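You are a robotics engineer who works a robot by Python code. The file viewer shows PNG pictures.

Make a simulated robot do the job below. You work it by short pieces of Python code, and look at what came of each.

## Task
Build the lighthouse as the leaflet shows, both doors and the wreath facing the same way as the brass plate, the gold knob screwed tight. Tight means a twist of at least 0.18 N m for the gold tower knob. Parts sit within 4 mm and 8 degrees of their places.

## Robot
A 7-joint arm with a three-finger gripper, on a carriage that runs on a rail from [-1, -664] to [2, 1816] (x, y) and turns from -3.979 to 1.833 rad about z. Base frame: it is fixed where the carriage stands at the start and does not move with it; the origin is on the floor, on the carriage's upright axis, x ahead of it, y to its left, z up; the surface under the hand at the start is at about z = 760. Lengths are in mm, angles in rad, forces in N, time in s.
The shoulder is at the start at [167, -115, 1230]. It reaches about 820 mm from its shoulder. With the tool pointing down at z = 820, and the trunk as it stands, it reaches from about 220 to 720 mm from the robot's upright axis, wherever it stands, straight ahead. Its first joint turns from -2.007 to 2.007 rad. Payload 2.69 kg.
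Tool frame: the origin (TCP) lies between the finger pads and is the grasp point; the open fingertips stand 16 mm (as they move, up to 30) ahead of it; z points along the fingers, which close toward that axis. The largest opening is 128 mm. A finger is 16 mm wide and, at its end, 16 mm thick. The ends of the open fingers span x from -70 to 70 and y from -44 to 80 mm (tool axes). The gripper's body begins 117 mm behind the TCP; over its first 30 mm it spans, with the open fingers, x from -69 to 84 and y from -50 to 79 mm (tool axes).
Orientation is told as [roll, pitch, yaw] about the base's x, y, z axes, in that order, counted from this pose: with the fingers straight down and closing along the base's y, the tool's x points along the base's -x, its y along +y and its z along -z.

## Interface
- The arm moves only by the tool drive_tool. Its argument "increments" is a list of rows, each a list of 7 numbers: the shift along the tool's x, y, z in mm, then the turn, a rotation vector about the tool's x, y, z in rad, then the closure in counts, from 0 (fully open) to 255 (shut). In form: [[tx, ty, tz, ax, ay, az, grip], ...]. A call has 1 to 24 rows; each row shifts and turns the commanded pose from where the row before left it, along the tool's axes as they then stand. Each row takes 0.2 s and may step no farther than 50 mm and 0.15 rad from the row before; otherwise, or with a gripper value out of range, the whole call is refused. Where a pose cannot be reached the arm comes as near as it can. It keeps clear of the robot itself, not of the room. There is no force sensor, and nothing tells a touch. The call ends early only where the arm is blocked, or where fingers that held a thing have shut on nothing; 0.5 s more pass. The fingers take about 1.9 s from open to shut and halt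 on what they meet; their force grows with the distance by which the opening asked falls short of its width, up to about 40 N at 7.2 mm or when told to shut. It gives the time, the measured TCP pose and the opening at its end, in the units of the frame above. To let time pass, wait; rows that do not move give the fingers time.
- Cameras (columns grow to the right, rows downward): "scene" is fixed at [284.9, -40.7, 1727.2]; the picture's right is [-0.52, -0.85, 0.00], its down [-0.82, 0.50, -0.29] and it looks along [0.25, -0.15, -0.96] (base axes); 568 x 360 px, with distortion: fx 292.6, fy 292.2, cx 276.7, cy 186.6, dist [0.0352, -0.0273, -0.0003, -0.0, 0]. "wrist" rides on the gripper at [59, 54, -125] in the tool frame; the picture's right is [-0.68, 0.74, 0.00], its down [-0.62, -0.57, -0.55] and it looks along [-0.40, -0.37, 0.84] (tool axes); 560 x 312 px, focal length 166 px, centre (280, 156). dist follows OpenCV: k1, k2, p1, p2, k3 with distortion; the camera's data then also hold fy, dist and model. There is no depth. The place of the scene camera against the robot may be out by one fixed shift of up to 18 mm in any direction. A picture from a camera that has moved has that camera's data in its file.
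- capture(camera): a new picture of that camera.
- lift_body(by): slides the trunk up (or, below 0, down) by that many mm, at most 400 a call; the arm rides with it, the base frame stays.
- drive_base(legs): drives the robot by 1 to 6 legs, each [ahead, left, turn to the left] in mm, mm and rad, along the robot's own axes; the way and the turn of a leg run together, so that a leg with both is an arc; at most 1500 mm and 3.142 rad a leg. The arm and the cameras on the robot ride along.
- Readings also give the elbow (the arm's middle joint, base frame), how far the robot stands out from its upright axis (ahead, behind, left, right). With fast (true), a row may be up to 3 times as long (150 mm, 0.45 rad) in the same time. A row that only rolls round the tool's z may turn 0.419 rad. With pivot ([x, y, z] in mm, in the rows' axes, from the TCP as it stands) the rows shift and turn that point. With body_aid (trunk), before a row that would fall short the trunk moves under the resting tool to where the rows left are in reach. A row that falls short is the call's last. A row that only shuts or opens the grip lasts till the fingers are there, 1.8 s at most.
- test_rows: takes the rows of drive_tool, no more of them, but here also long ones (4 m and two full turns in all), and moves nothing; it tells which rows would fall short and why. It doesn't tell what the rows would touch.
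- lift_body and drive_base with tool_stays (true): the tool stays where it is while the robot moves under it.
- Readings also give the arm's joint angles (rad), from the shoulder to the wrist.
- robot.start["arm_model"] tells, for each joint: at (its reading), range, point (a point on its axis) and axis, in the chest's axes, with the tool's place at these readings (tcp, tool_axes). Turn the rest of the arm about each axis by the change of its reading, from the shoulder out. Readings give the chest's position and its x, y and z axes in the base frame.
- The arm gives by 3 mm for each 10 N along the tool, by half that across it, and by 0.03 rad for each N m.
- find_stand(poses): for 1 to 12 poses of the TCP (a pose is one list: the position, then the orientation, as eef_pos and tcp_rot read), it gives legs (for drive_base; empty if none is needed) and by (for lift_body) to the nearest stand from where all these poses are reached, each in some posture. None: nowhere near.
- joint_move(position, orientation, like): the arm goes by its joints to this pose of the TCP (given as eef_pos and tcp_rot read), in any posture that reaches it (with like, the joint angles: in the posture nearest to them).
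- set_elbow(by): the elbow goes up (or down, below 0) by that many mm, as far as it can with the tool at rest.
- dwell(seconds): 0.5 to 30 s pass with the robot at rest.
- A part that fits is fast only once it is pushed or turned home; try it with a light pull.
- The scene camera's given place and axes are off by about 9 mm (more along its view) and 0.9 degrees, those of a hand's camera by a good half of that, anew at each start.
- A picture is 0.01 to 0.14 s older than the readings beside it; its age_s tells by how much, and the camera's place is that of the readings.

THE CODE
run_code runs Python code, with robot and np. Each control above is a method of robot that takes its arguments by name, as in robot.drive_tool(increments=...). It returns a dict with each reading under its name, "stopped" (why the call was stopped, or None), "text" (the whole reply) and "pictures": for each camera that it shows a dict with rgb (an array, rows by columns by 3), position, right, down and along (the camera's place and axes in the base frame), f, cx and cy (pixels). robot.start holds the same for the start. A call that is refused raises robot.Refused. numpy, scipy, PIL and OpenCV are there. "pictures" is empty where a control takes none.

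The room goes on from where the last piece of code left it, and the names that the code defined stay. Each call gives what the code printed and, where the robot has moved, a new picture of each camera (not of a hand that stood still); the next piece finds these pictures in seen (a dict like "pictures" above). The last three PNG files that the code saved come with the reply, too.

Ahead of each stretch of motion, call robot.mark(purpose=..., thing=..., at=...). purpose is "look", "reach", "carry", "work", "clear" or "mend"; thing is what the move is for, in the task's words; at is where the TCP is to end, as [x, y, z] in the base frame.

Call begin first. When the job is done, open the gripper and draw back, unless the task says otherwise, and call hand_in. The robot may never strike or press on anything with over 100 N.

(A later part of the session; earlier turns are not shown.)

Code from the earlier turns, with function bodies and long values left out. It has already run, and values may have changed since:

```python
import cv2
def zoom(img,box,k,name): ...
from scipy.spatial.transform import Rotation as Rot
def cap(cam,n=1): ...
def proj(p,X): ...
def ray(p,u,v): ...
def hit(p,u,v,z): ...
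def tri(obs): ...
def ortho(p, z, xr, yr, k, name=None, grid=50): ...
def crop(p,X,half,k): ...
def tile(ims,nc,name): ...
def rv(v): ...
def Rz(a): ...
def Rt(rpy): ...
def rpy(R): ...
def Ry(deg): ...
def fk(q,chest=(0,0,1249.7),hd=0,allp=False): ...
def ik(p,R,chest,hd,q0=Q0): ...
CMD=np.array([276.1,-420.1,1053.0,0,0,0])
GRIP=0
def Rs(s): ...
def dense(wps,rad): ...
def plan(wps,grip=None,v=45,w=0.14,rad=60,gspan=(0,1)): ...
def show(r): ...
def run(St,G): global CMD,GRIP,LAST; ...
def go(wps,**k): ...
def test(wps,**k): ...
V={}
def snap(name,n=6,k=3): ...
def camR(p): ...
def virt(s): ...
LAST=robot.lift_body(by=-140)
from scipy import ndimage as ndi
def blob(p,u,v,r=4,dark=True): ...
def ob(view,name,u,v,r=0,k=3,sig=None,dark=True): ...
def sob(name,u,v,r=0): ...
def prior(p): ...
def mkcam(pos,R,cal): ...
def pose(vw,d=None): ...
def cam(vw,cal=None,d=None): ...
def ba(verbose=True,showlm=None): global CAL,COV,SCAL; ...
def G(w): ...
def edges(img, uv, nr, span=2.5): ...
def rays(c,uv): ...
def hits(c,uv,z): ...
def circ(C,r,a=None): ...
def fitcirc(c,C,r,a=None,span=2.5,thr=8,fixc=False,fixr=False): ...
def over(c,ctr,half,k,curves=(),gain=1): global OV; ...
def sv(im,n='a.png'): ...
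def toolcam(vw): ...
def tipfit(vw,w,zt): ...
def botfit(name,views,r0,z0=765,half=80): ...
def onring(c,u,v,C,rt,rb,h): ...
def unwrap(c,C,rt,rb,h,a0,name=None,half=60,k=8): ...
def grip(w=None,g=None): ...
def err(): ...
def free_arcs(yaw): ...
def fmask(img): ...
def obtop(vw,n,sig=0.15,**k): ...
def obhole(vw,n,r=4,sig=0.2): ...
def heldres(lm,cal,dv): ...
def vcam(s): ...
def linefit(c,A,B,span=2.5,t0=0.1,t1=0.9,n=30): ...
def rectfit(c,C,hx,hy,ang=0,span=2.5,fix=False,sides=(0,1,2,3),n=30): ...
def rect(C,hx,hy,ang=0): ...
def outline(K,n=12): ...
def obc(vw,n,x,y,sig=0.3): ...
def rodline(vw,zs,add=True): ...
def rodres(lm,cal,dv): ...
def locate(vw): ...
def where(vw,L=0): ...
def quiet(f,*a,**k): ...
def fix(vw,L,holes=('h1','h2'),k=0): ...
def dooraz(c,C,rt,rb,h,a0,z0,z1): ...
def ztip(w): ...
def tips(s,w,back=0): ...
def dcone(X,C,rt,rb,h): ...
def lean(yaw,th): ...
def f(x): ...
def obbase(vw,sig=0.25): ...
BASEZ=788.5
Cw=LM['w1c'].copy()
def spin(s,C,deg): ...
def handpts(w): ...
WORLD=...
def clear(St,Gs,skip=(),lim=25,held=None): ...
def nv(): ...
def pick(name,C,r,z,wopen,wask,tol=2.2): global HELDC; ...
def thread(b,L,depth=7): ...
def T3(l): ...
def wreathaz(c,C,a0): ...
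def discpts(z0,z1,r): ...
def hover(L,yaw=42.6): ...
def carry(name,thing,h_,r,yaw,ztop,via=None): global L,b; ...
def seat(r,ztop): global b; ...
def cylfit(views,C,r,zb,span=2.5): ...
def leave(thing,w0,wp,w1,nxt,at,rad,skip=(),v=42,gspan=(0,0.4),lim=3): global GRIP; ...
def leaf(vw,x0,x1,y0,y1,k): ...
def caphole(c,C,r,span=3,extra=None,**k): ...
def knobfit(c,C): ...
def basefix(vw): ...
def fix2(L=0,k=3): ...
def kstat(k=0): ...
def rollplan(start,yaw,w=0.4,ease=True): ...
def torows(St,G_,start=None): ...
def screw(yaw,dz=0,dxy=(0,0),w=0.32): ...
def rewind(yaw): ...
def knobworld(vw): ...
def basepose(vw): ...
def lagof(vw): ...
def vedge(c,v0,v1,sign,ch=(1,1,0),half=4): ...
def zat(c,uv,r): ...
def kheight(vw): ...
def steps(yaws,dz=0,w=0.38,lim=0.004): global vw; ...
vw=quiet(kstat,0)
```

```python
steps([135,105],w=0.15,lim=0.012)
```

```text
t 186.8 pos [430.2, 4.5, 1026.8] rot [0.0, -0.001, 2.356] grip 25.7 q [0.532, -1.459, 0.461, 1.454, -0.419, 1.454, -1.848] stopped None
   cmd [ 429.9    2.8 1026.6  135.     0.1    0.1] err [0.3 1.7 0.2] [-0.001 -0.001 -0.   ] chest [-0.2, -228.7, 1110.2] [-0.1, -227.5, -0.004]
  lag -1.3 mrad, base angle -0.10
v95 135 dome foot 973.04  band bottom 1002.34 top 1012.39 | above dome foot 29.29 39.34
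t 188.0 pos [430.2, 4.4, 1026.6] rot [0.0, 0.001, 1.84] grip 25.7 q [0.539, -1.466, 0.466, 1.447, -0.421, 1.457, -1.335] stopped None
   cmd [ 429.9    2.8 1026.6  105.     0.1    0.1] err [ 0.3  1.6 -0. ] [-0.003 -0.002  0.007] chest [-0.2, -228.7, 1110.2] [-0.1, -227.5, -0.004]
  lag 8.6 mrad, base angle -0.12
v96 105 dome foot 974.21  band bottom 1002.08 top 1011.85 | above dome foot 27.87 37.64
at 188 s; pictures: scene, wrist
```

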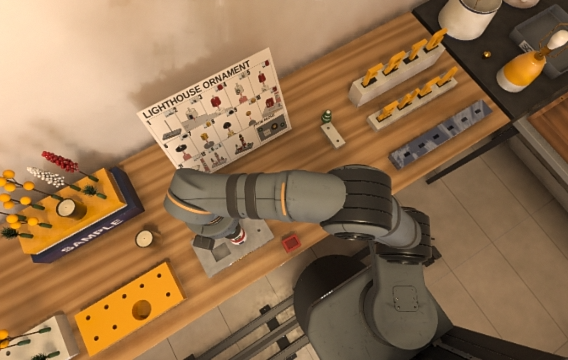

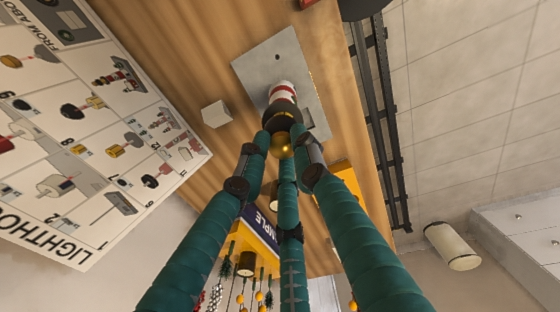

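```python
cum={'v67':-1,'v68':0,'v69':132,'v70':303,'v72':438,'v73':609,'v75':744,'v76':770,'v77':842,'v78':915,'v80':1052,'v81':1223,'v83':1360,'v84':1448,'v85':1531,'v87':1591,'v88':1651,'v89':1711,'v90':1771,'v91':1836,'v93':1836,'v94':1851,'v95':1881,'v96':1911}
def kz(vw):
    t=toolcam(vw); az=np.degrees(np.arctan2(t['position'][1],t['position'][0])); zs=np.arange(10,36,0.1); a=az+np.arange(-50,25,2.)
    uv=proj(t,np.array([circ([0,0,z],13,a) for z in zs])); im=t['rgb'].astype(float)
    pr=[ndi.map_coordinates(im@w,[uv[...,1],uv[...,0]],order=1).mean(1) for w in([1,0,0],[0,1,0])]
    g=-np.gradient(ndi.gaussian_filter1d(pr[0],6)); i=np.argmax(g*(zs>22)); w=np.clip(g-0.3*g[i],0,None)*(abs(zs-zs[i])<4); zb=(w*zs).sum()/w.sum()
    g=-np.gradient(ndi.gaussian_filter1d(pr[1],6)); i=np.argmax(g*(abs(zs-zb+10)<4)); w=np.clip(g-0.4*g[i],0,None)*(abs(zs-zs[i])<4); zt=(w*zs).sum()/w.sum()
    return pose(vw)[0][2],zb,zt
def kplot():
    im=np.full((600,1300,3),255,np.uint8)
    for z in range(1001,1009): y=int((1008.5-z)*70); cv2.line(im,(0,y),(1300,y),(220,220,220)); cv2.putText(im,str(z),(2,y),0,.5,(0,0,0))
    for x in range(0,2400,360): cv2.line(im,(50+x//2,0),(50+x//2,600),(220,220,220))
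    for v,a_ in cum.items():
        z,zb,zt=kz(v); print(v,a_,round(V[v]['cmd'][3]),'tcp %.2f in hand %.2f %.2f -> %.2f %.2f lag %.1f'%(z,zb,zt,z-zb,z-zt-10,Rot.from_matrix(pose(v)[1]@Rs(V[v]['cmd']).T).as_rotvec()[2]*1e3))
        if a_>=0: cv2.circle(im,(50+a_//2,int((1008.5-z+zb)*70)),4,(200,0,0),-1); cv2.circle(im,(50+a_//2,int((1018.5-z+zt)*70)),4,(0,0,200),-1)
    sv(im)
kplot()
```

```text
v67 -1 175 tcp 1043.24 in hand 26.58 16.27 -> 1016.66 1016.97 lag -8.8
v68 0 175 tcp 1035.17 in hand 26.84 16.56 -> 1008.33 1008.60 lag 0.2
v69 132 43 tcp 1033.74 in hand 26.51 15.09 -> 1007.22 1008.64 lag -6.1
v70 303 -128 tcp 1032.43 in hand 26.22 16.09 -> 1006.21 1006.34 lag -5.7
v72 438 43 tcp 1030.94 in hand 24.26 13.91 -> 1006.68 1007.03 lag -5.1
v73 609 -128 tcp 1029.92 in hand 24.44 14.16 -> 1005.48 1005.76 lag -3.1
v75 744 43 tcp 1028.28 in hand 23.20 13.51 -> 1005.08 1004.76 lag 0.3
v76 770 17 tcp 1028.08 in hand 23.21 13.52 -> 1004.88 1004.56 lag -5.0
v77 842 -55 tcp 1028.31 in hand 23.28 13.59 -> 1005.03 1004.72 lag 2.0
v78 915 -128 tcp 1027.88 in hand 23.28 13.40 -> 1004.60 1004.48 lag -2.6
v80 1052 43 tcp 1027.16 in hand 23.29 13.44 -> 1003.87 1003.72 lag -7.0
v81 1223 -128 tcp 1027.35 in hand 23.35 13.45 -> 1004.01 1003.90 lag -0.1
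v83 1360 43 tcp 1026.80 in hand 23.33 13.42 -> 1003.47 1003.38 lag -4.9
v84 1448 -45 tcp 1026.30 in hand 23.64 13.79 -> 1002.67 1002.51 lag -4.7
v85 1531 -128 tcp 1026.39 in hand 23.69 13.78 -> 1002.70 1002.60 lag -7.2
v87 1591 120 tcp 1026.81 in hand 24.38 13.99 -> 1002.44 1002.83 lag -0.3
v88 1651 60 tcp 1026.51 in hand 23.60 13.45 -> 1002.91 1003.06 lag 0.2
v89 1711 0 tcp 1026.44 in hand 23.85 13.73 -> 1002.59 1002.71 lag 1.1
v90 1771 -60 tcp 1026.56 in hand 23.74 13.85 -> 1002.82 1002.71 lag -1.6
v91 1836 -125 tcp 1026.19 in hand 24.11 14.02 -> 1002.08 1002.17 lag 4.1
v93 1836 180 tcp 1026.46 in hand 24.35 13.97 -> 1002.11 1002.49 lag 2.6
v94 1851 165 tcp 1026.43 in hand 24.43 14.00 -> 1002.00 1002.43 lag 5.5
v95 1881 135 tcp 1026.42 in hand 24.58 14.24 -> 1001.84 1002.18 lag -1.3
v96 1911 105 tcp 1026.02 in hand 24.18 13.87 -> 1001.84 1002.15 lag 8.6
at 188 s; pictures: a.png
```

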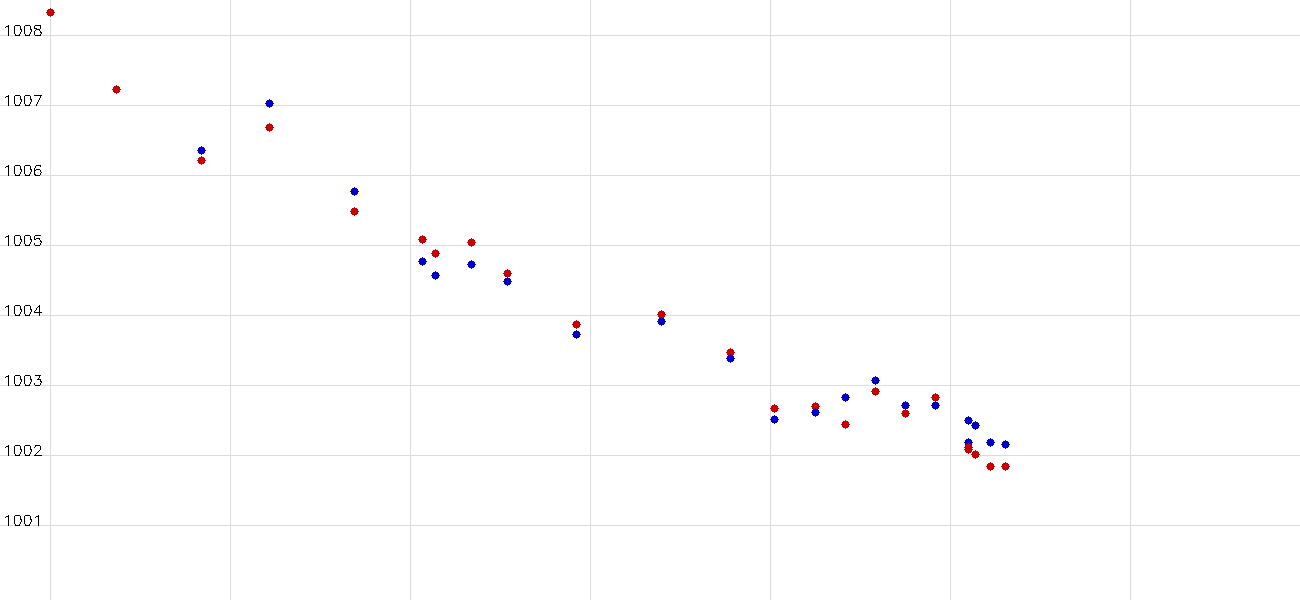

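```python
steps([42.6],w=0.2,lim=0.012); cum[vw]=1911+62; z,zb,zt=kz(vw); print(z,zb,zt,z-zb,z-zt-10)
c=cam(vw); print(wreathaz(c,np.array([430.4,3.4,896.6]),180),dooraz(c,Cw,25.5,28.8,36,180,14,30))
tile([over(cam(v),(282,115),44,6,gain=1.2) for v in('v75','v83',vw)],3,'a.png')
```

```text
t 189.8 pos [430.2, 4.5, 1026.4] rot [-0.003, 0.004, 0.745] grip 25.7 q [0.557, -1.487, 0.476, 1.417, -0.433, 1.485, -0.246] stopped None
   cmd [ 429.9    2.8 1026.6   42.6    0.1    0.1] err [ 0.3  1.7 -0.2] [-0.007 -0.001  0.002] chest [0.1, -228.5, 1108.6] [-0.1, -227.5, -0.004]
  lag 2.0 mrad, base angle -0.17
v97 43 dome foot 975.99  band bottom 1004.08 top 1013.61 | above dome foot 28.08 37.62
1026.3780836758428 23.794611845545965 13.611678734865226 1002.5834718302968 1002.7664049409776
(np.float64(178.125), np.float64(51.75)) (np.float64(176.25), np.float64(35.5))
at 190 s; pictures: scene, wrist, a.png
```

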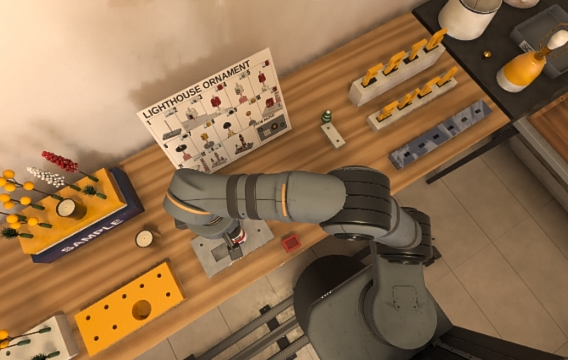

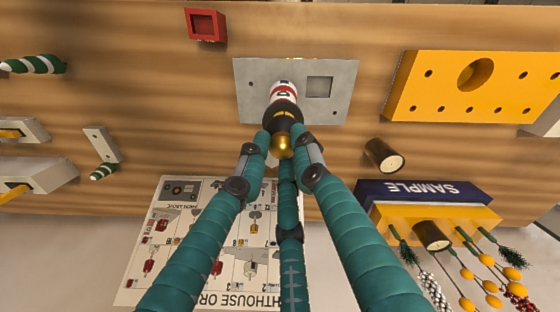

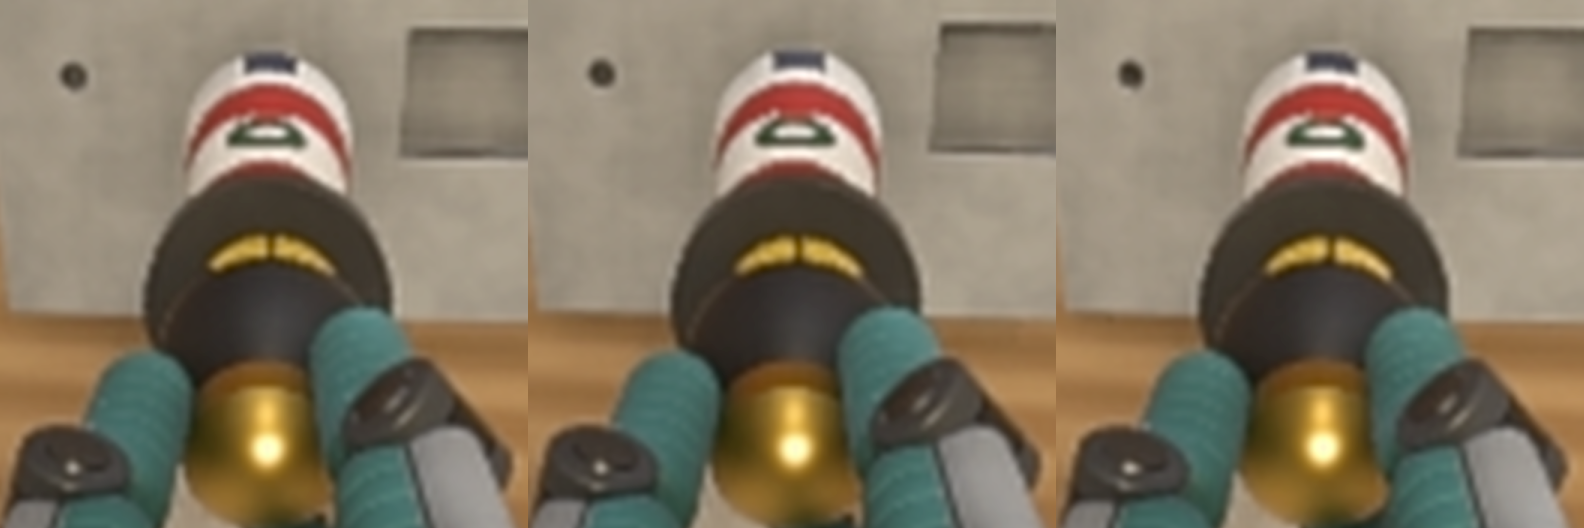

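```python
for v in('v62','v63','v69','v72','v75','v80','v83','v97'):
    c=cam(v); print(v,wreathaz(c,np.array([430.4,3.4,896.6]),180)[0],dooraz(c,Cw,25.5,28.8,36,180,14,30)[0])
steps([38.6],w=0.02,lim=0.1); z,zb,zt=kz(vw); print(z-zb)
```

```text
v62 179.0 178.25
v63 179.375 177.875
v69 179.75 178.875
v72 179.375 179.25
v75 181.375 179.0
v80 180.5 178.625
v83 179.125 178.875
v97 178.125 176.25
t 190.9 pos [430.2, 4.4, 1026.5] rot [0.0, -0.001, 0.684] grip 25.7 q [0.562, -1.491, 0.476, 1.419, -0.428, 1.478, -0.185] stopped None
   cmd [ 429.9    2.8 1026.6   38.6    0.1    0.1] err [ 0.3  1.6 -0.1] [-0.001 -0.003  0.01 ] chest [0.1, -228.6, 1108.6] [-0.1, -227.5, -0.004]
  lag 11.3 mrad, base angle -0.18
v98 39 dome foot 975.20  band bottom 1003.47 top 1013.02 | above dome foot 28.27 37.82
1002.2735584568034
at 191 s; pictures: scene, wrist
```

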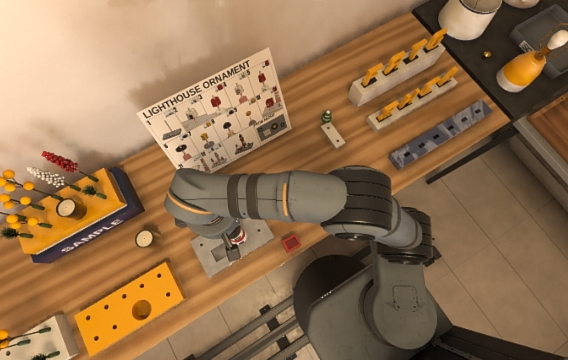

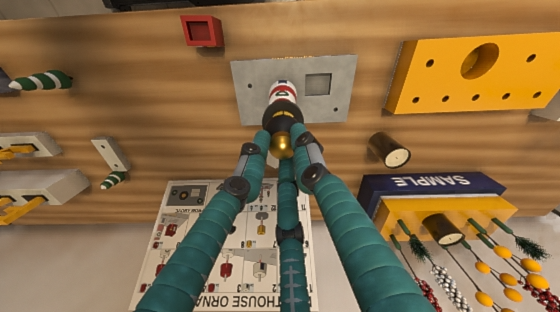

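```python
grip(16)
St=rollplan(CMD,-4,0.17); St=np.vstack([St]+[St[-1]-[0,0,0,d,0,0] for d in(2,3.2,3.8)]); run(St,np.full(len(St),GRIP))
vw=quiet(kstat,3); x=basepose(vw); z,zb,zt=kz(vw); print('lag',lagof(vw)*1e3,'height',z-zb,z-zt-10,zb)
for v in('v76','v89','v98',vw):
    c=cam(v); print(v,V[v]['cmd'][3],wreathaz(c,np.array([430.4,3.4,896.6]),180),dooraz(c,Cw,25.5,28.8,36,180,14,30))
```

```text
t 191.5 pos [430.2, 4.4, 1026.5] rot [0.0, -0.003, 0.677] grip 25.7 q [0.562, -1.491, 0.476, 1.419, -0.429, 1.478, -0.18] stopped None
   cmd [ 429.9    2.8 1026.6   38.6    0.1    0.1] err [ 0.3  1.6 -0.1] [ 0.    -0.004  0.003] chest [0.1, -228.5, 1108.6] [-0.1, -227.5, -0.004]
t 193.6 pos [430.1, 4.5, 1026.3] rot [-0.002, 0.001, -0.121] grip 25.7 q [0.635, -1.566, 0.525, 1.34, -0.443, 1.52, 0.604] stopped None
   cmd [ 429.9    2.8 1026.6   -7.8    0.1    0.1] err [ 0.2  1.7 -0.3] [-0.004 -0.001  0.015] chest [-0.7, -227.8, 1109.7] [-0.1, -227.5, -0.004]
  base [429.707  26.165  65.    119.8    -0.191] [30, 30, 20, 23] 0.15
lag 16.335229104363673 height 1002.6220407537032 1002.723536002698 23.408031102917676
v76 17.0 (np.float64(180.75), np.float64(53.0)) (np.float64(180.625), np.float64(35.75))
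v89 0.0 (np.float64(174.875), np.float64(40.25)) (np.float64(179.875), np.float64(37.75))
v98 38.6 (np.float64(178.25), np.float64(51.0)) (np.float64(178.5), np.float64(36.0))
v99 -7.8 (np.float64(179.875), np.float64(54.25)) (np.float64(176.375), np.float64(33.75))
at 194 s; pictures: scene, wrist, w.png
```

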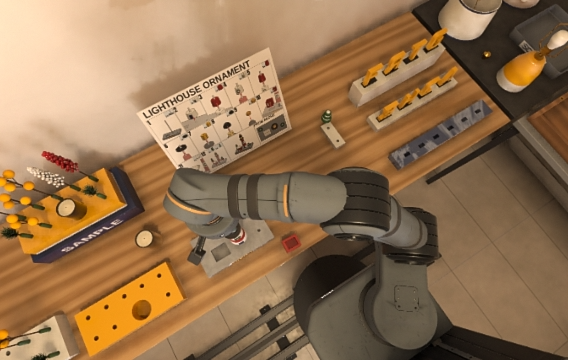

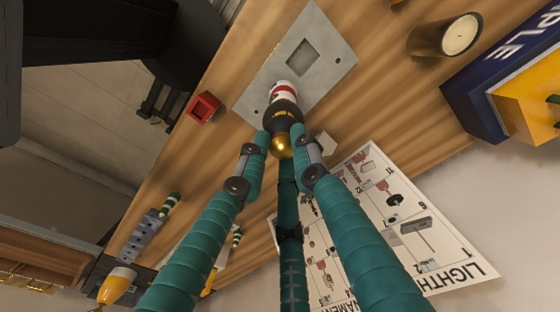

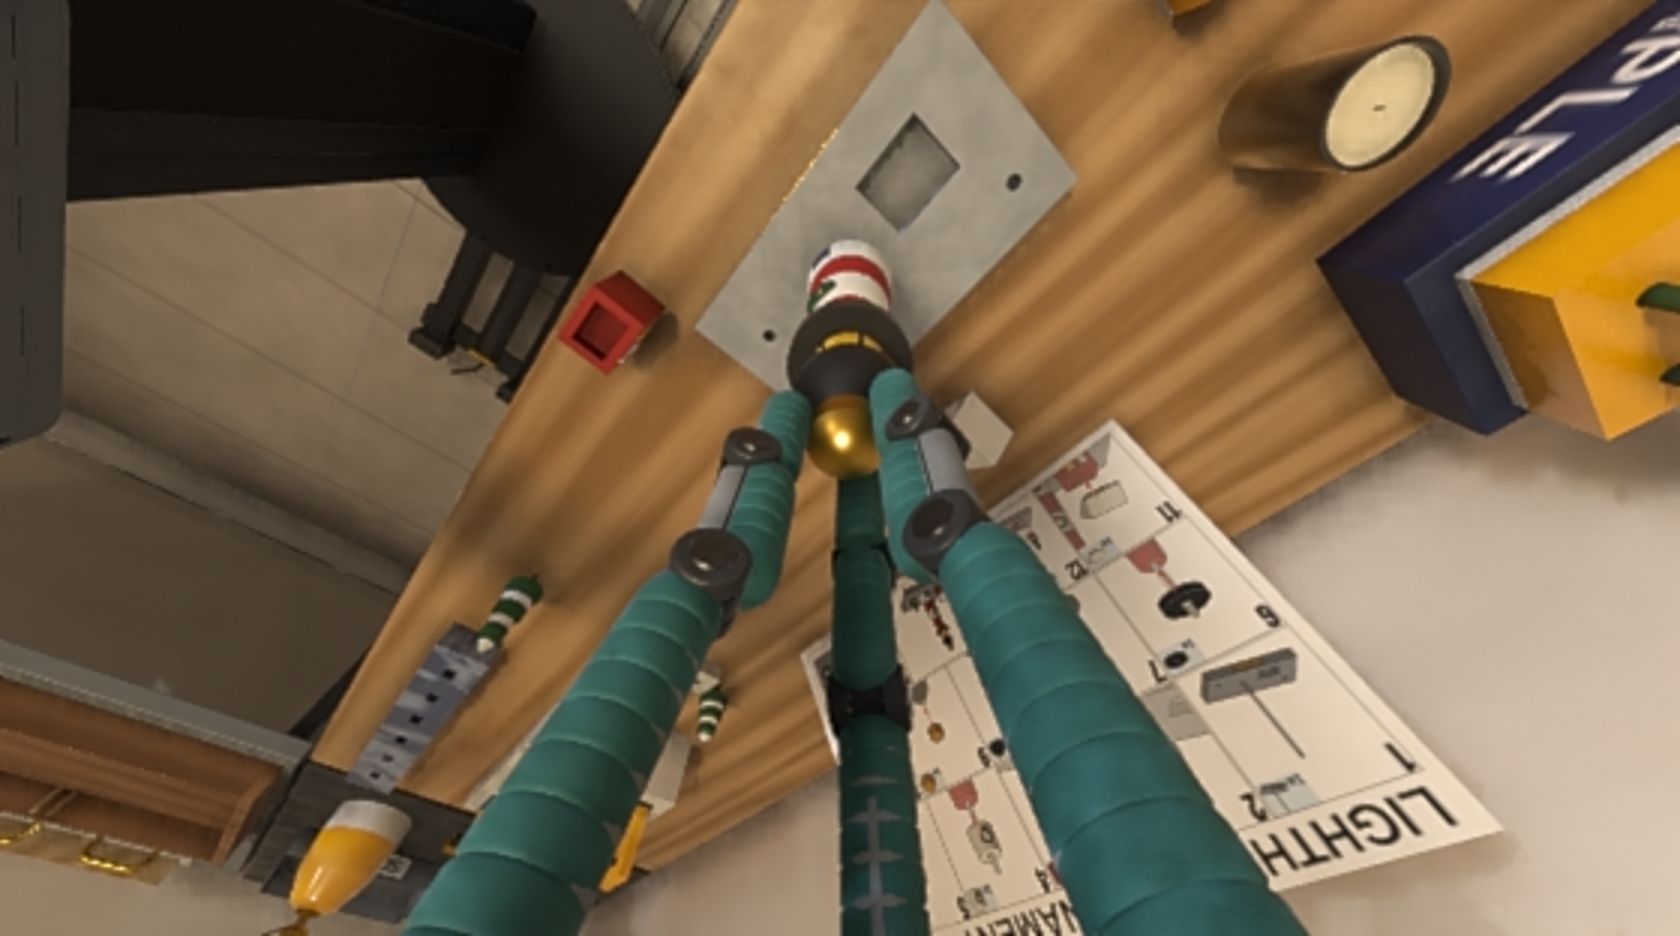

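```python
WORLD['knob']=(430,3.8,13,998,1021); WORLD['rod']=(429.9,3.8,4,788,1000)
for v in('v9','v7','v6','v34','v48','v55','v62','v67','v29'):
    print(v,'house',rectfit(cam(v),(318.6,-128.8,814),19.6,24.4,-2.2,span=2))
for v in('v16','v17','v19','v28','v34','v41','v48','v70','v99'):
    print(v,'pocket',rectfit(cam(v),(414.2,75.6,BASEZ),20.6,25.8,0,span=2))
HC=np.array([318.6,-128.8,814.]); PC=np.array([414.2,75.6,BASEZ])
tile([over(cam('v9'),HC-[0,0,25],56,6,[outline(rect(HC,19.6,24.4,-2.2),5),outline(rect(HC-[0,0,51.5],19.6,24.4,-2.2),5),outline(rect(HC,12,17,-2.2),5)],gain=1.8),
      over(cam('v19'),PC,42,8,[outline(rect(PC,20.6,25.8),5),outline(rect(PC-[0,0,10],20,25),5)],gain=1.2),
      over(cam('v64'),(484,245),42,8,gain=1.6),over(cam('v50'),(456,255),28,12,gain=1.4)],2,'a.png')
```

```text
v9 house (array([ 318.42 , -128.693,   19.657,   24.747,   -2.38 ]), [30, 30, 30, 30], np.float64(0.13))
v7 house (array([ 318.384, -128.5  ,   19.673,   24.656,   -2.744]), [30, 30, 30, 30], np.float64(0.14))
v6 house (array([ 318.216, -128.392,   19.683,   24.853,   -2.717]), [30, 30, 30, 30], np.float64(0.21))
v34 house (array([ 319.034, -129.007,   20.128,   24.919,   -2.92 ]), [30, 30, 30, 30], np.float64(0.1))
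v48 house (array([ 319.007, -128.784,   19.6  ,   24.883,   -3.17 ]), [30, 0, 29, 30], np.float64(0.14))
v55 house (array([ 318.618, -128.436,   19.947,   24.801,   -2.716]), [30, 30, 30, 30], np.float64(0.15))
v62 house (array([ 318.895, -128.743,   20.048,   24.893,   -2.352]), [30, 30, 30, 30], np.float64(0.15))
v67 house (array([ 317.759, -129.082,   20.256,   24.963,   -2.906]), [30, 30, 30, 30], np.float64(0.02))
v29 house (array([ 318.978, -129.407,   19.484,   25.031,   -2.993]), [30, 30, 30, 30], np.float64(0.22))
v16 pocket (array([413.776,  75.474,  20.809,  25.876,  -0.606]), [30, 30, 20, 24], np.float64(0.14))
v17 pocket (array([413.648,  75.568,  20.758,  25.953,  -0.32 ]), [30, 30, 27, 27], np.float64(0.1))
v19 pocket (array([413.504,  75.543,  20.836,  25.993,  -0.178]), [30, 30, 30, 25], np.float64(0.11))
v28 pocket (array([413.914,  75.208,  20.632,  25.808,   0.078]), [30, 30, 22, 23], np.float64(0.13))
v34 pocket (array([414.072,  75.47 ,  20.781,  26.015,  -0.206]), [30, 30, 30, 30], np.float64(0.13))
v41 pocket (array([414.298,  75.892,  20.821,  25.868,  -0.639]), [30, 30, 30, 30], np.float64(0.16))
v48 pocket (array([413.873,  75.578,  20.978,  25.782,  -0.147]), [30, 30, 30, 30], np.float64(0.17))
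v70 pocket (array([413.98 ,  75.793,  20.721,  25.992,  -0.259]), [30, 30, 30, 30], np.float64(0.2))
v99 pocket (array([413.862,  75.871,  20.673,  25.921,  -0.26 ]), [30, 30, 30, 30], np.float64(0.01))
at 194 s; pictures: a.png
```

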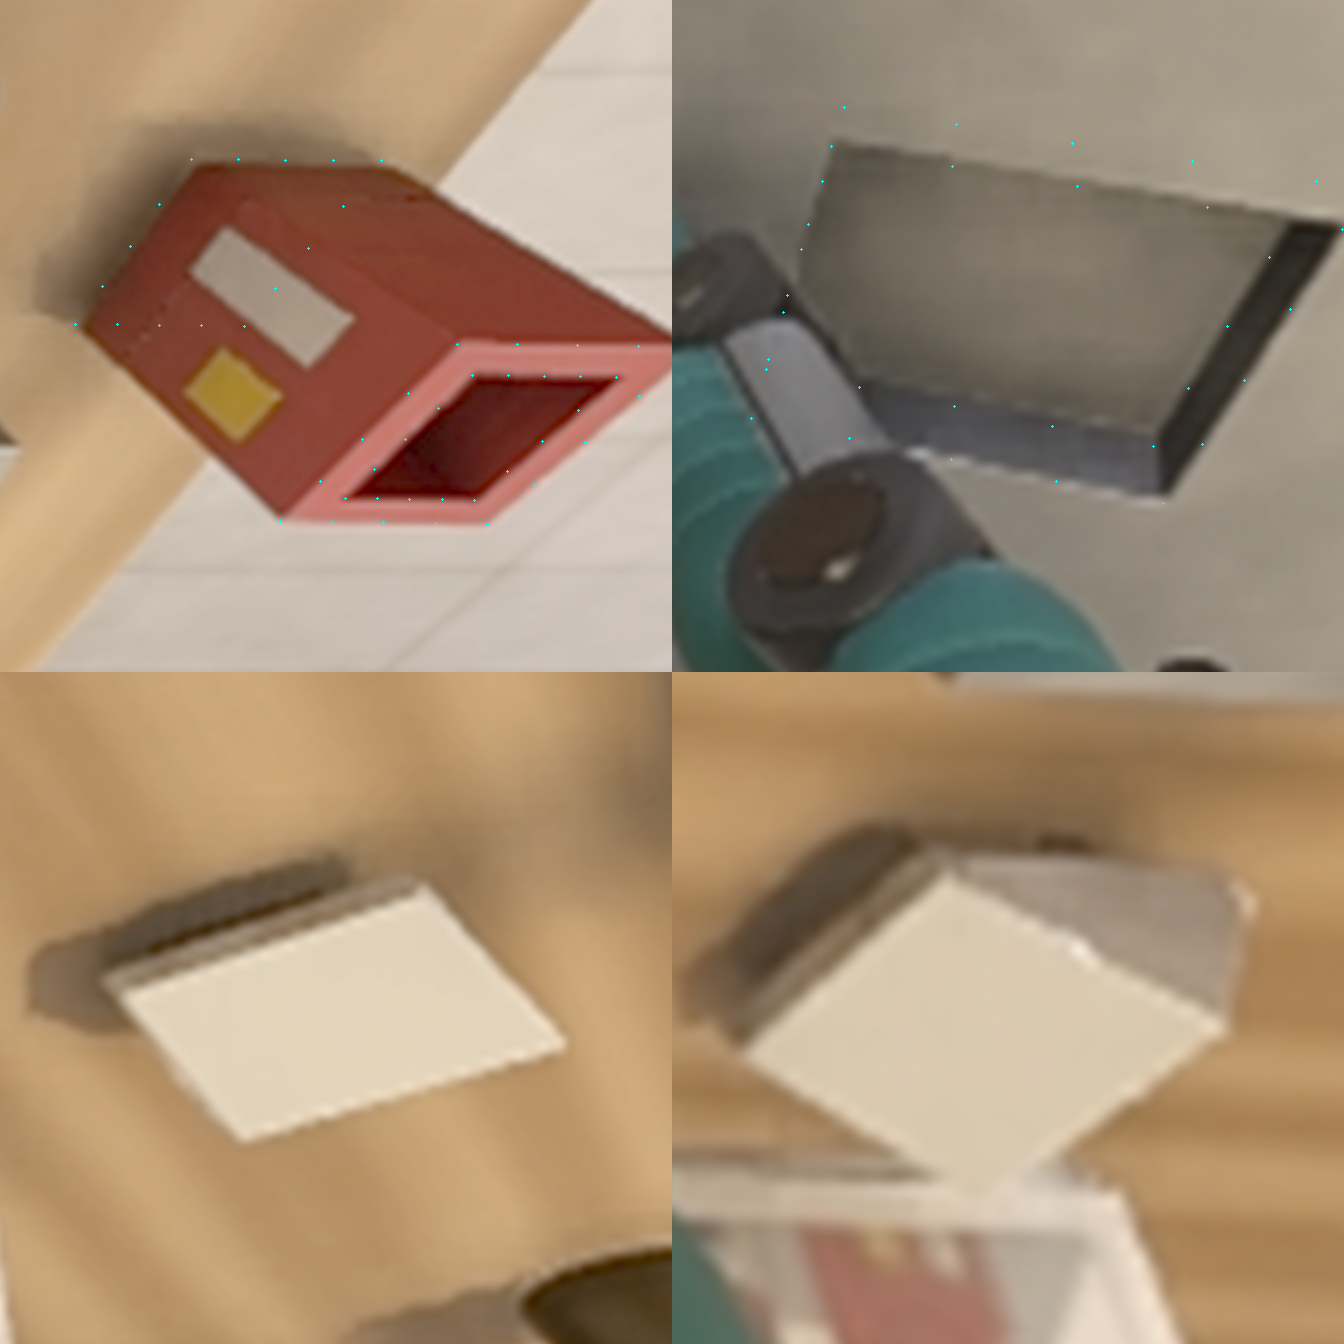

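```python
def at(X,yaw,th,zt=22):
    s=np.r_[0,0,0,lean(yaw,th)]; s[:3]=np.array(X,float)-Rs(s)@[0,0,zt]; return s
def up(s,dz): return s+np.array([0,0,dz,0,0,0])
def dirv(az): return np.array([np.cos(np.radians(az)),np.sin(np.radians(az)),0])
PC=np.array([413.9,75.6,BASEZ])
YH=177.3; SH=at(HC+0.5*dirv(YH+90)-[0,0,13],YH,10); print(SH,tips(SH,48.7))
SP=at(PC+0.5*dirv(89.8)+[0,0,40-13],-0.2,10); print(SP)
g0=GRIP; GRIP=G(42)
wp=[(429,1,1068,12),(360,-85,1050,85),(*up(SH,130)[:3],150,SH[4]*0.8,SH[5]*0.8),(*up(SH,50)[:3],168,SH[4],SH[5])]
plH=plan(wp,grip=G(74),v=42,w=0.148,rad=[14,50,45],gspan=(0.1,0.8)); clear(*plH); test(wp,grip=G(74),v=42,w=0.148,rad=[14,50,45])
print(robot.test_rows(increments=torows(np.array([np.r_[wp[0],0,0],np.r_[wp[1],0,0],wp[2],up(SH,30),SH,up(SH,80)]),[100]*6))['text'])
c0=CMD.copy(); CMD=up(SP,70); GRIP=G(49); clear(*plan([SP],grip=G(62))); CMD=c0; GRIP=g0
q,e=ik(SH[:3],Rs(SH),LAST['chest position'],0,np.array([0.9,-1.9,0.7,2.3,-0.05,0.2,-2.0])); print(q,e)
q,e=ik(SP[:3],Rs(SP),LAST['chest position'],0,np.array(LAST['joint angles'])); print(q,e,np.array(fk(q,LAST['chest position'],0,True)[2]).round())
```

```text
[ 318.396 -133.115  822.666  177.3      9.989   -0.471] [[ 317.075 -161.129  795.421]
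 [ 347.311 -114.714  803.848]
 [ 291.342 -112.075  803.848]]
[413.915  79.92  837.166  -0.2   -10.      0.035]
23 rows, clearance {'rod': (16.9, 0), 's7': (10.0, 0), 's8': (8.1, 0), 'knob': (6.4, 1)}
23 rows: every row is in reach
every row is in reach
4 rows, clearance {'s5': (23.7, 0), 's2': (22.5, 3), 's1': (18.9, 3)}
[ 0.902 -1.717  0.585  2.516 -0.848 -0.168 -1.344] 0.005898021545957385
[ 0.434 -1.539  1.039  1.176 -0.443  1.276  0.8  ] 0.0002553508897006961 [[  59. -228. 1010.]
 [ 202. -294. 1090.]
 [ 202. -294. 1110.]
 [ 321.  -57. 1225.]
 [ 357.   15. 1208.]
 [ 414.  129. 1113.]
 [ 414.  116. 1044.]]
at 194 s; pictures: scene, wrist
```

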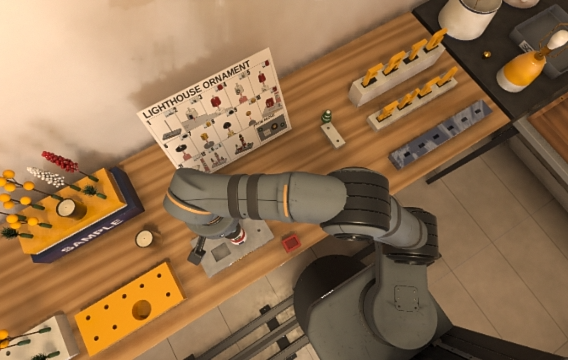

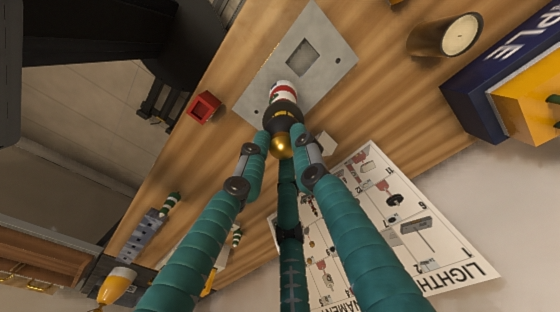

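```python
def simq(St,q=None,chest=None,every=2):
    q=np.array(LAST['joint angles']) if q is None else q; chest=LAST['chest position'] if chest is None else chest
    for i,s in enumerate(St):
        q,e=ik(s[:3],Rs(s),chest,0,q)
        if i%every==0 or i==len(St)-1: print(i,s.round(0),q.round(2),round(e,1))
    return q
q=simq(plH[0],every=3); simq([up(SH,d) for d in(40,30,20,10,0)],q,every=1)
for dz in(0,-60,-100):
    ch=np.array(LAST['chest position'])+[0,0,dz]
    for q2 in(-1.7,-2.0,-2.25): print(dz,ik(SH[:3],Rs(SH),ch,0,np.array([-q2-0.85,q2,0.5,2.3,0.5,0.5,-2.4])))
```

```text
0 [ 430.    2. 1034.   -4.    0.    0.] [ 0.63 -1.55  0.51  1.34 -0.45  1.54  0.55] 0.0
3 [ 422.   -7. 1066.   19.    0.    0.] [ 0.58 -1.51  0.42  1.35 -0.49  1.64  0.1 ] 0.0
6 [ 399.  -36. 1060.   44.    0.    0.] [ 0.67 -1.6   0.34  1.51 -0.45  1.54 -0.29] 0.0
9 [ 376.  -65. 1052.   69.    0.    0.] [ 0.75 -1.68  0.25  1.67 -0.41  1.44 -0.69] 0.0
12 [ 356.  -90. 1032.   94.    2.    0.] [ 0.83 -1.75  0.19  1.85 -0.34  1.28 -1.09] 0.0
15 [ 339. -110. 1000.  118.    4.   -0.] [ 0.92 -1.8   0.16  2.04 -0.22  1.03 -1.5 ] 0.0
18 [ 324. -127.  958.  143.    7.   -0.] [ 1.   -1.84  0.18  2.24 -0.06  0.74 -1.96] 0.0
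21 [ 318. -133.  885.  165.   10.   -0.] [ 1.13 -1.92  0.4   2.33  0.3   0.35 -2.55] 0.0
22 [ 318. -133.  873.  168.   10.   -0.] [ 1.18 -1.95  0.45  2.32  0.38  0.31 -2.68] 0.0
0 [ 318. -133.  863.  177.   10.   -0.] [ 1.23 -1.99  0.5   2.29  0.42  0.3  -2.88] 0.0
1 [ 318. -133.  853.  177.   10.   -0.] [ 1.27 -2.02  0.54  2.27  0.47  0.27 -2.93] 0.0
2 [ 318. -133.  843.  177.   10.   -0.] [ 1.37 -2.1   0.6   2.2   0.46  0.29 -2.95] 0.0
3 [ 318. -133.  833.  177.   10.   -0.] [ 1.55 -2.22  0.67  2.09  0.39  0.33 -2.95] 0.0
4 [ 318. -133.  823.  177.   10.   -0.] [ 1.66 -2.31  0.73  2.02  0.35  0.36 -2.95] 0.9
0 (array([ 1.661, -2.306,  0.728,  2.021,  0.349,  0.359, -2.952]), np.float64(0.9283810719594012))
0 (array([ 1.661, -2.306,  0.728,  2.021,  0.349,  0.359, -2.952]), np.float64(0.9283810035075705))
0 (array([ 1.661, -2.306,  0.728,  2.021,  0.349,  0.359, -2.952]), np.float64(0.9283809600749575))
-60 (array([ 1.027, -1.826,  0.373,  2.411,  0.403,  0.293, -2.825]), np.float64(0.0010180974066126714))
-60 (array([ 1.195, -1.963,  0.424,  2.3  ,  0.305,  0.363, -2.79 ]), np.float64(0.0005590269051654517))
-60 (array([ 1.359, -2.087,  0.472,  2.193,  0.237,  0.432, -2.792]), np.float64(0.0004617890025936305))
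-100 (array([ 0.936, -1.748,  0.204,  2.423,  0.18 ,  0.461, -2.667]), np.float64(0.0002204444514693681))
-100 (array([ 1.15 , -1.927,  0.285,  2.285,  0.135,  0.53 , -2.688]), np.float64(0.00029048143374350816))
-100 (array([ 1.328, -2.064,  0.35 ,  2.17 ,  0.103,  0.593, -2.725]), np.float64(0.0004436331916540077))
at 194 s; pictures: none, as the robot has not moved
```

```python
robot.mark(purpose="clear",thing="gold tower knob",at=[429,1,1070])
grip(42); vw=quiet(kstat,0); print('lag after release',lagof(vw)*1e3); kheight(vw)
wp=[(430,3,1072,14),(350,-95,1062,100),(*up(SH,148)[:3],172,SH[4],SH[5])]
pl=plan(wp,grip=G(74),v=42,w=0.148,rad=[14,50],gspan=(0.05,0.7))
assert clear(*pl)>4
robot.mark(purpose="reach",thing="red cottage with the door",at=list(map(float,SH[:3])))
run(*pl)
assert np.abs(err()).max()<3
LAST=robot.lift_body(by=-100); CMD[2]-=100; show(LAST)
vw=nv(); fix(vw,0,(),k=3); print(rectfit(cam(vw),HC,20,25,-2.7,span=2.5))
```

```text
t 194.4 pos [430.2, 2.6, 1026.3] rot [-0.002, 0.002, -0.141] grip 41.5 q [0.637, -1.566, 0.525, 1.339, -0.445, 1.522, 0.621] stopped None
   cmd [ 429.9    2.8 1026.6   -7.8    0.1    0.1] err [ 0.3 -0.2 -0.3] [-0.003  0.001 -0.005] chest [-0.8, -227.8, 1109.7] [-0.1, -227.5, -0.004]
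lag after release -4.116726310935052
v100 -8 dome foot 973.09  band bottom 1002.95 top 1012.27 | above dome foot 29.86 39.17
24 rows, clearance {'rod': (17.0, 0), 's7': (10.0, 0), 's8': (8.2, 0), 'knob': (7.1, 0)}
t 199.7 pos [317.7, -131.3, 970.4] rot [-0.177, -0.014, 3.001] grip 73.8 q [0.904, -1.728, 0.049, 2.351, 0.012, 0.712, -2.515] stopped None
   cmd [ 318.396 -133.115  970.666  172.       9.989   -0.471] err [-0.696  1.815 -0.266] [ 0.003 -0.002 -0.002] chest [-0.9, -227.9, 1109.7] [-0.1, -227.5, -0.004]
t 201.5 pos [317.8, -131.6, 871.0] rot [-0.175, -0.013, 2.997] grip 73.2 q [0.97, -1.787, 0.079, 2.306, 0.0, 0.733, -2.519] stopped None
   cmd [ 318.396 -133.115  870.666  172.       9.989   -0.471] err [-0.596  1.515  0.334] [ 0.001 -0.003 -0.006] chest [-0.8, -227.9, 1008.9] [-0.1, -227.5, -0.004]
v101 tcp [ 318.131 -131.927  871.11 ] point [ 318.131 -131.927  871.11 ] rot err [ 0.174 -0.011 -0.005]
(array([ 318.994, -129.169,   21.926,   24.698,   -2.331]), [30, 30, 30, 30], np.float64(0.14))
at 201 s; pictures: scene, wrist, w.png
```

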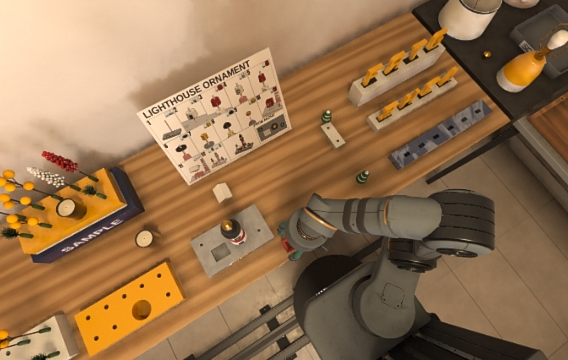

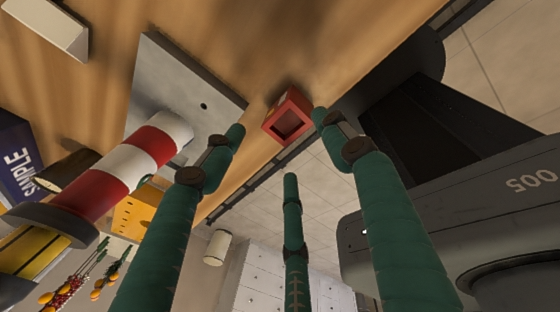

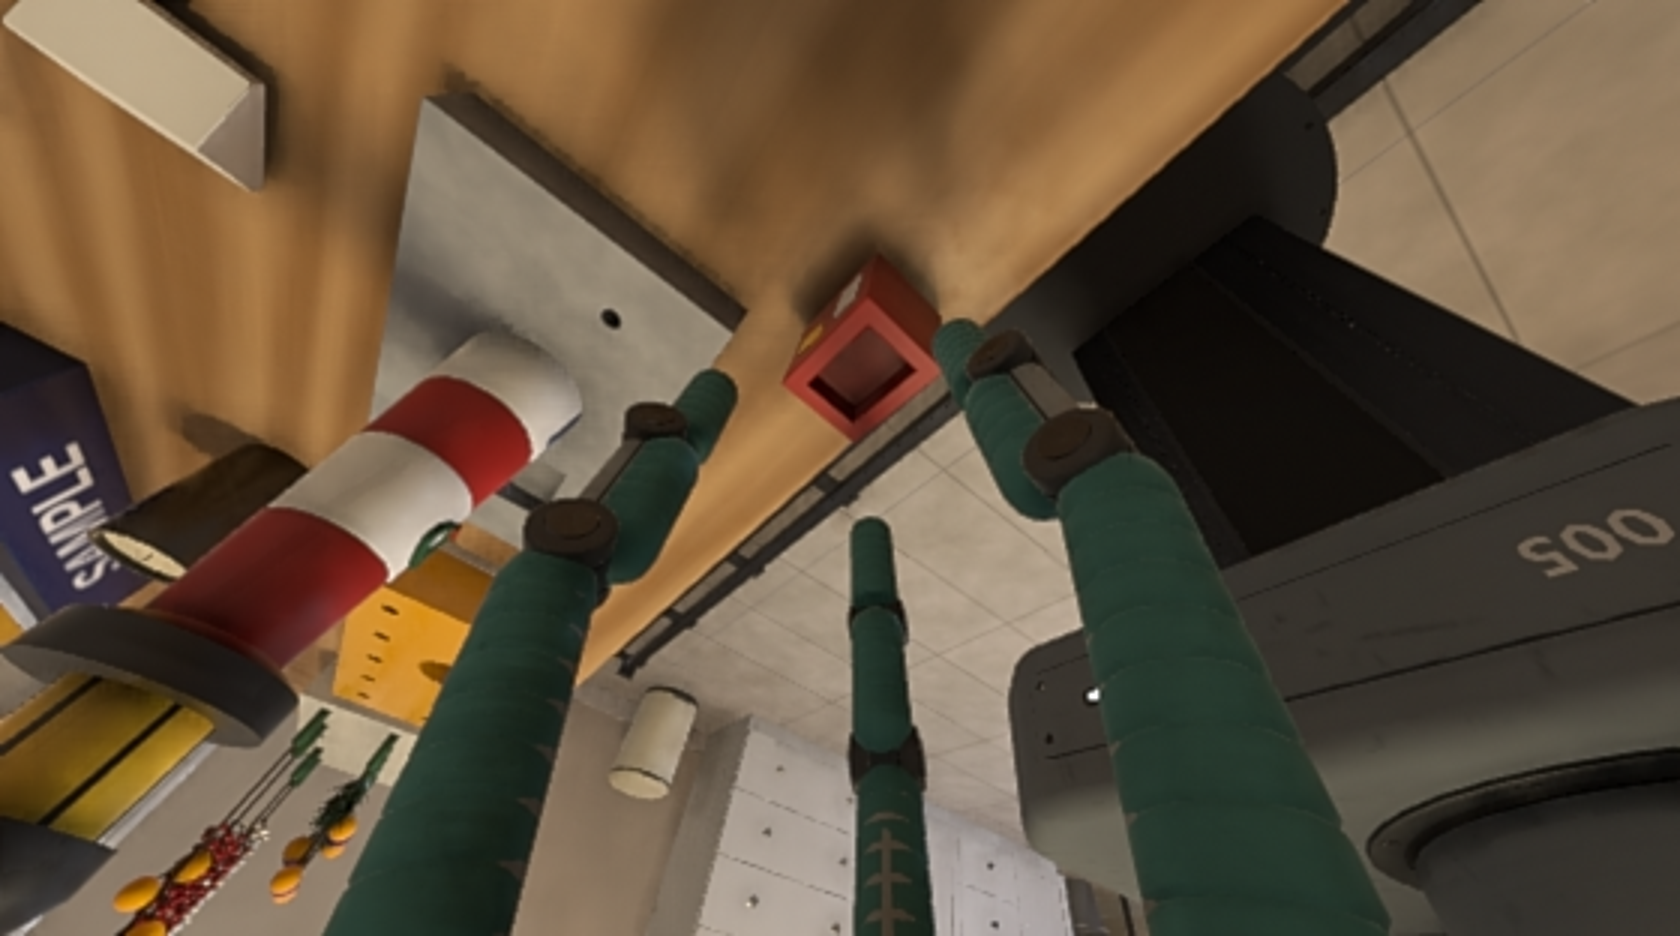

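```python
print(rectfit(cam(vw),HC,12.5,17.5,-2.7,span=2))
go([SH+[0.2,-1.0,-0.3,0.2,0,0]],grip=G(64),v=15)
vw,_=fix2(22); c=cam(vw); x,n,e=rectfit(c,HC,12.5,17.5,-2.7,span=2); print(x,n,e, 'want',SH[:3]+Rs(SH)@[0,0,22]); VH0=vw
def housecurves(x,z): C=np.array([x[0],x[1],z]); return [outline(rect(C,20,25,x[4]),7),outline(rect(C-[0,0,52],20,25,x[4]),7),outline(rect(C,x[2],x[3],x[4]),7)]
sv(over(c,HC-[0,0,15],45,10,housecurves(x,814),gain=1.5))
```

```text
(array([ 318.291, -129.442,   12.799,   17.771,   -2.946]), [30, 30, 30, 30], np.float64(0.11))
t 202.9 pos [319.7, -133.9, 822.6] rot [-0.17, 0.001, 3.094] grip 65.0 q [0.984, -1.798, 0.223, 2.386, 0.154, 0.48, -2.649] stopped None
   cmd [ 318.596 -134.115  822.366  177.5      9.989   -0.471] err [1.104 0.215 0.234] [-0.005 -0.    -0.004] chest [-0.5, -227.9, 1008.9] [-0.1, -227.5, -0.004]
  fit (1, [15, 28, 30, 25], np.float64(4.8))
v102 tcp [ 319.115 -132.657  821.993] point [ 319.329 -128.914  800.315] rot err [ 0.171 -0.009 -0.004]
[ 318.439 -129.043   12.936   17.723   -2.78 ] [30, 30, 30, 30] 0.12 want [ 318.576 -129.299  801.   ]
at 203 s; pictures: scene, wrist, w.png, a.png
```

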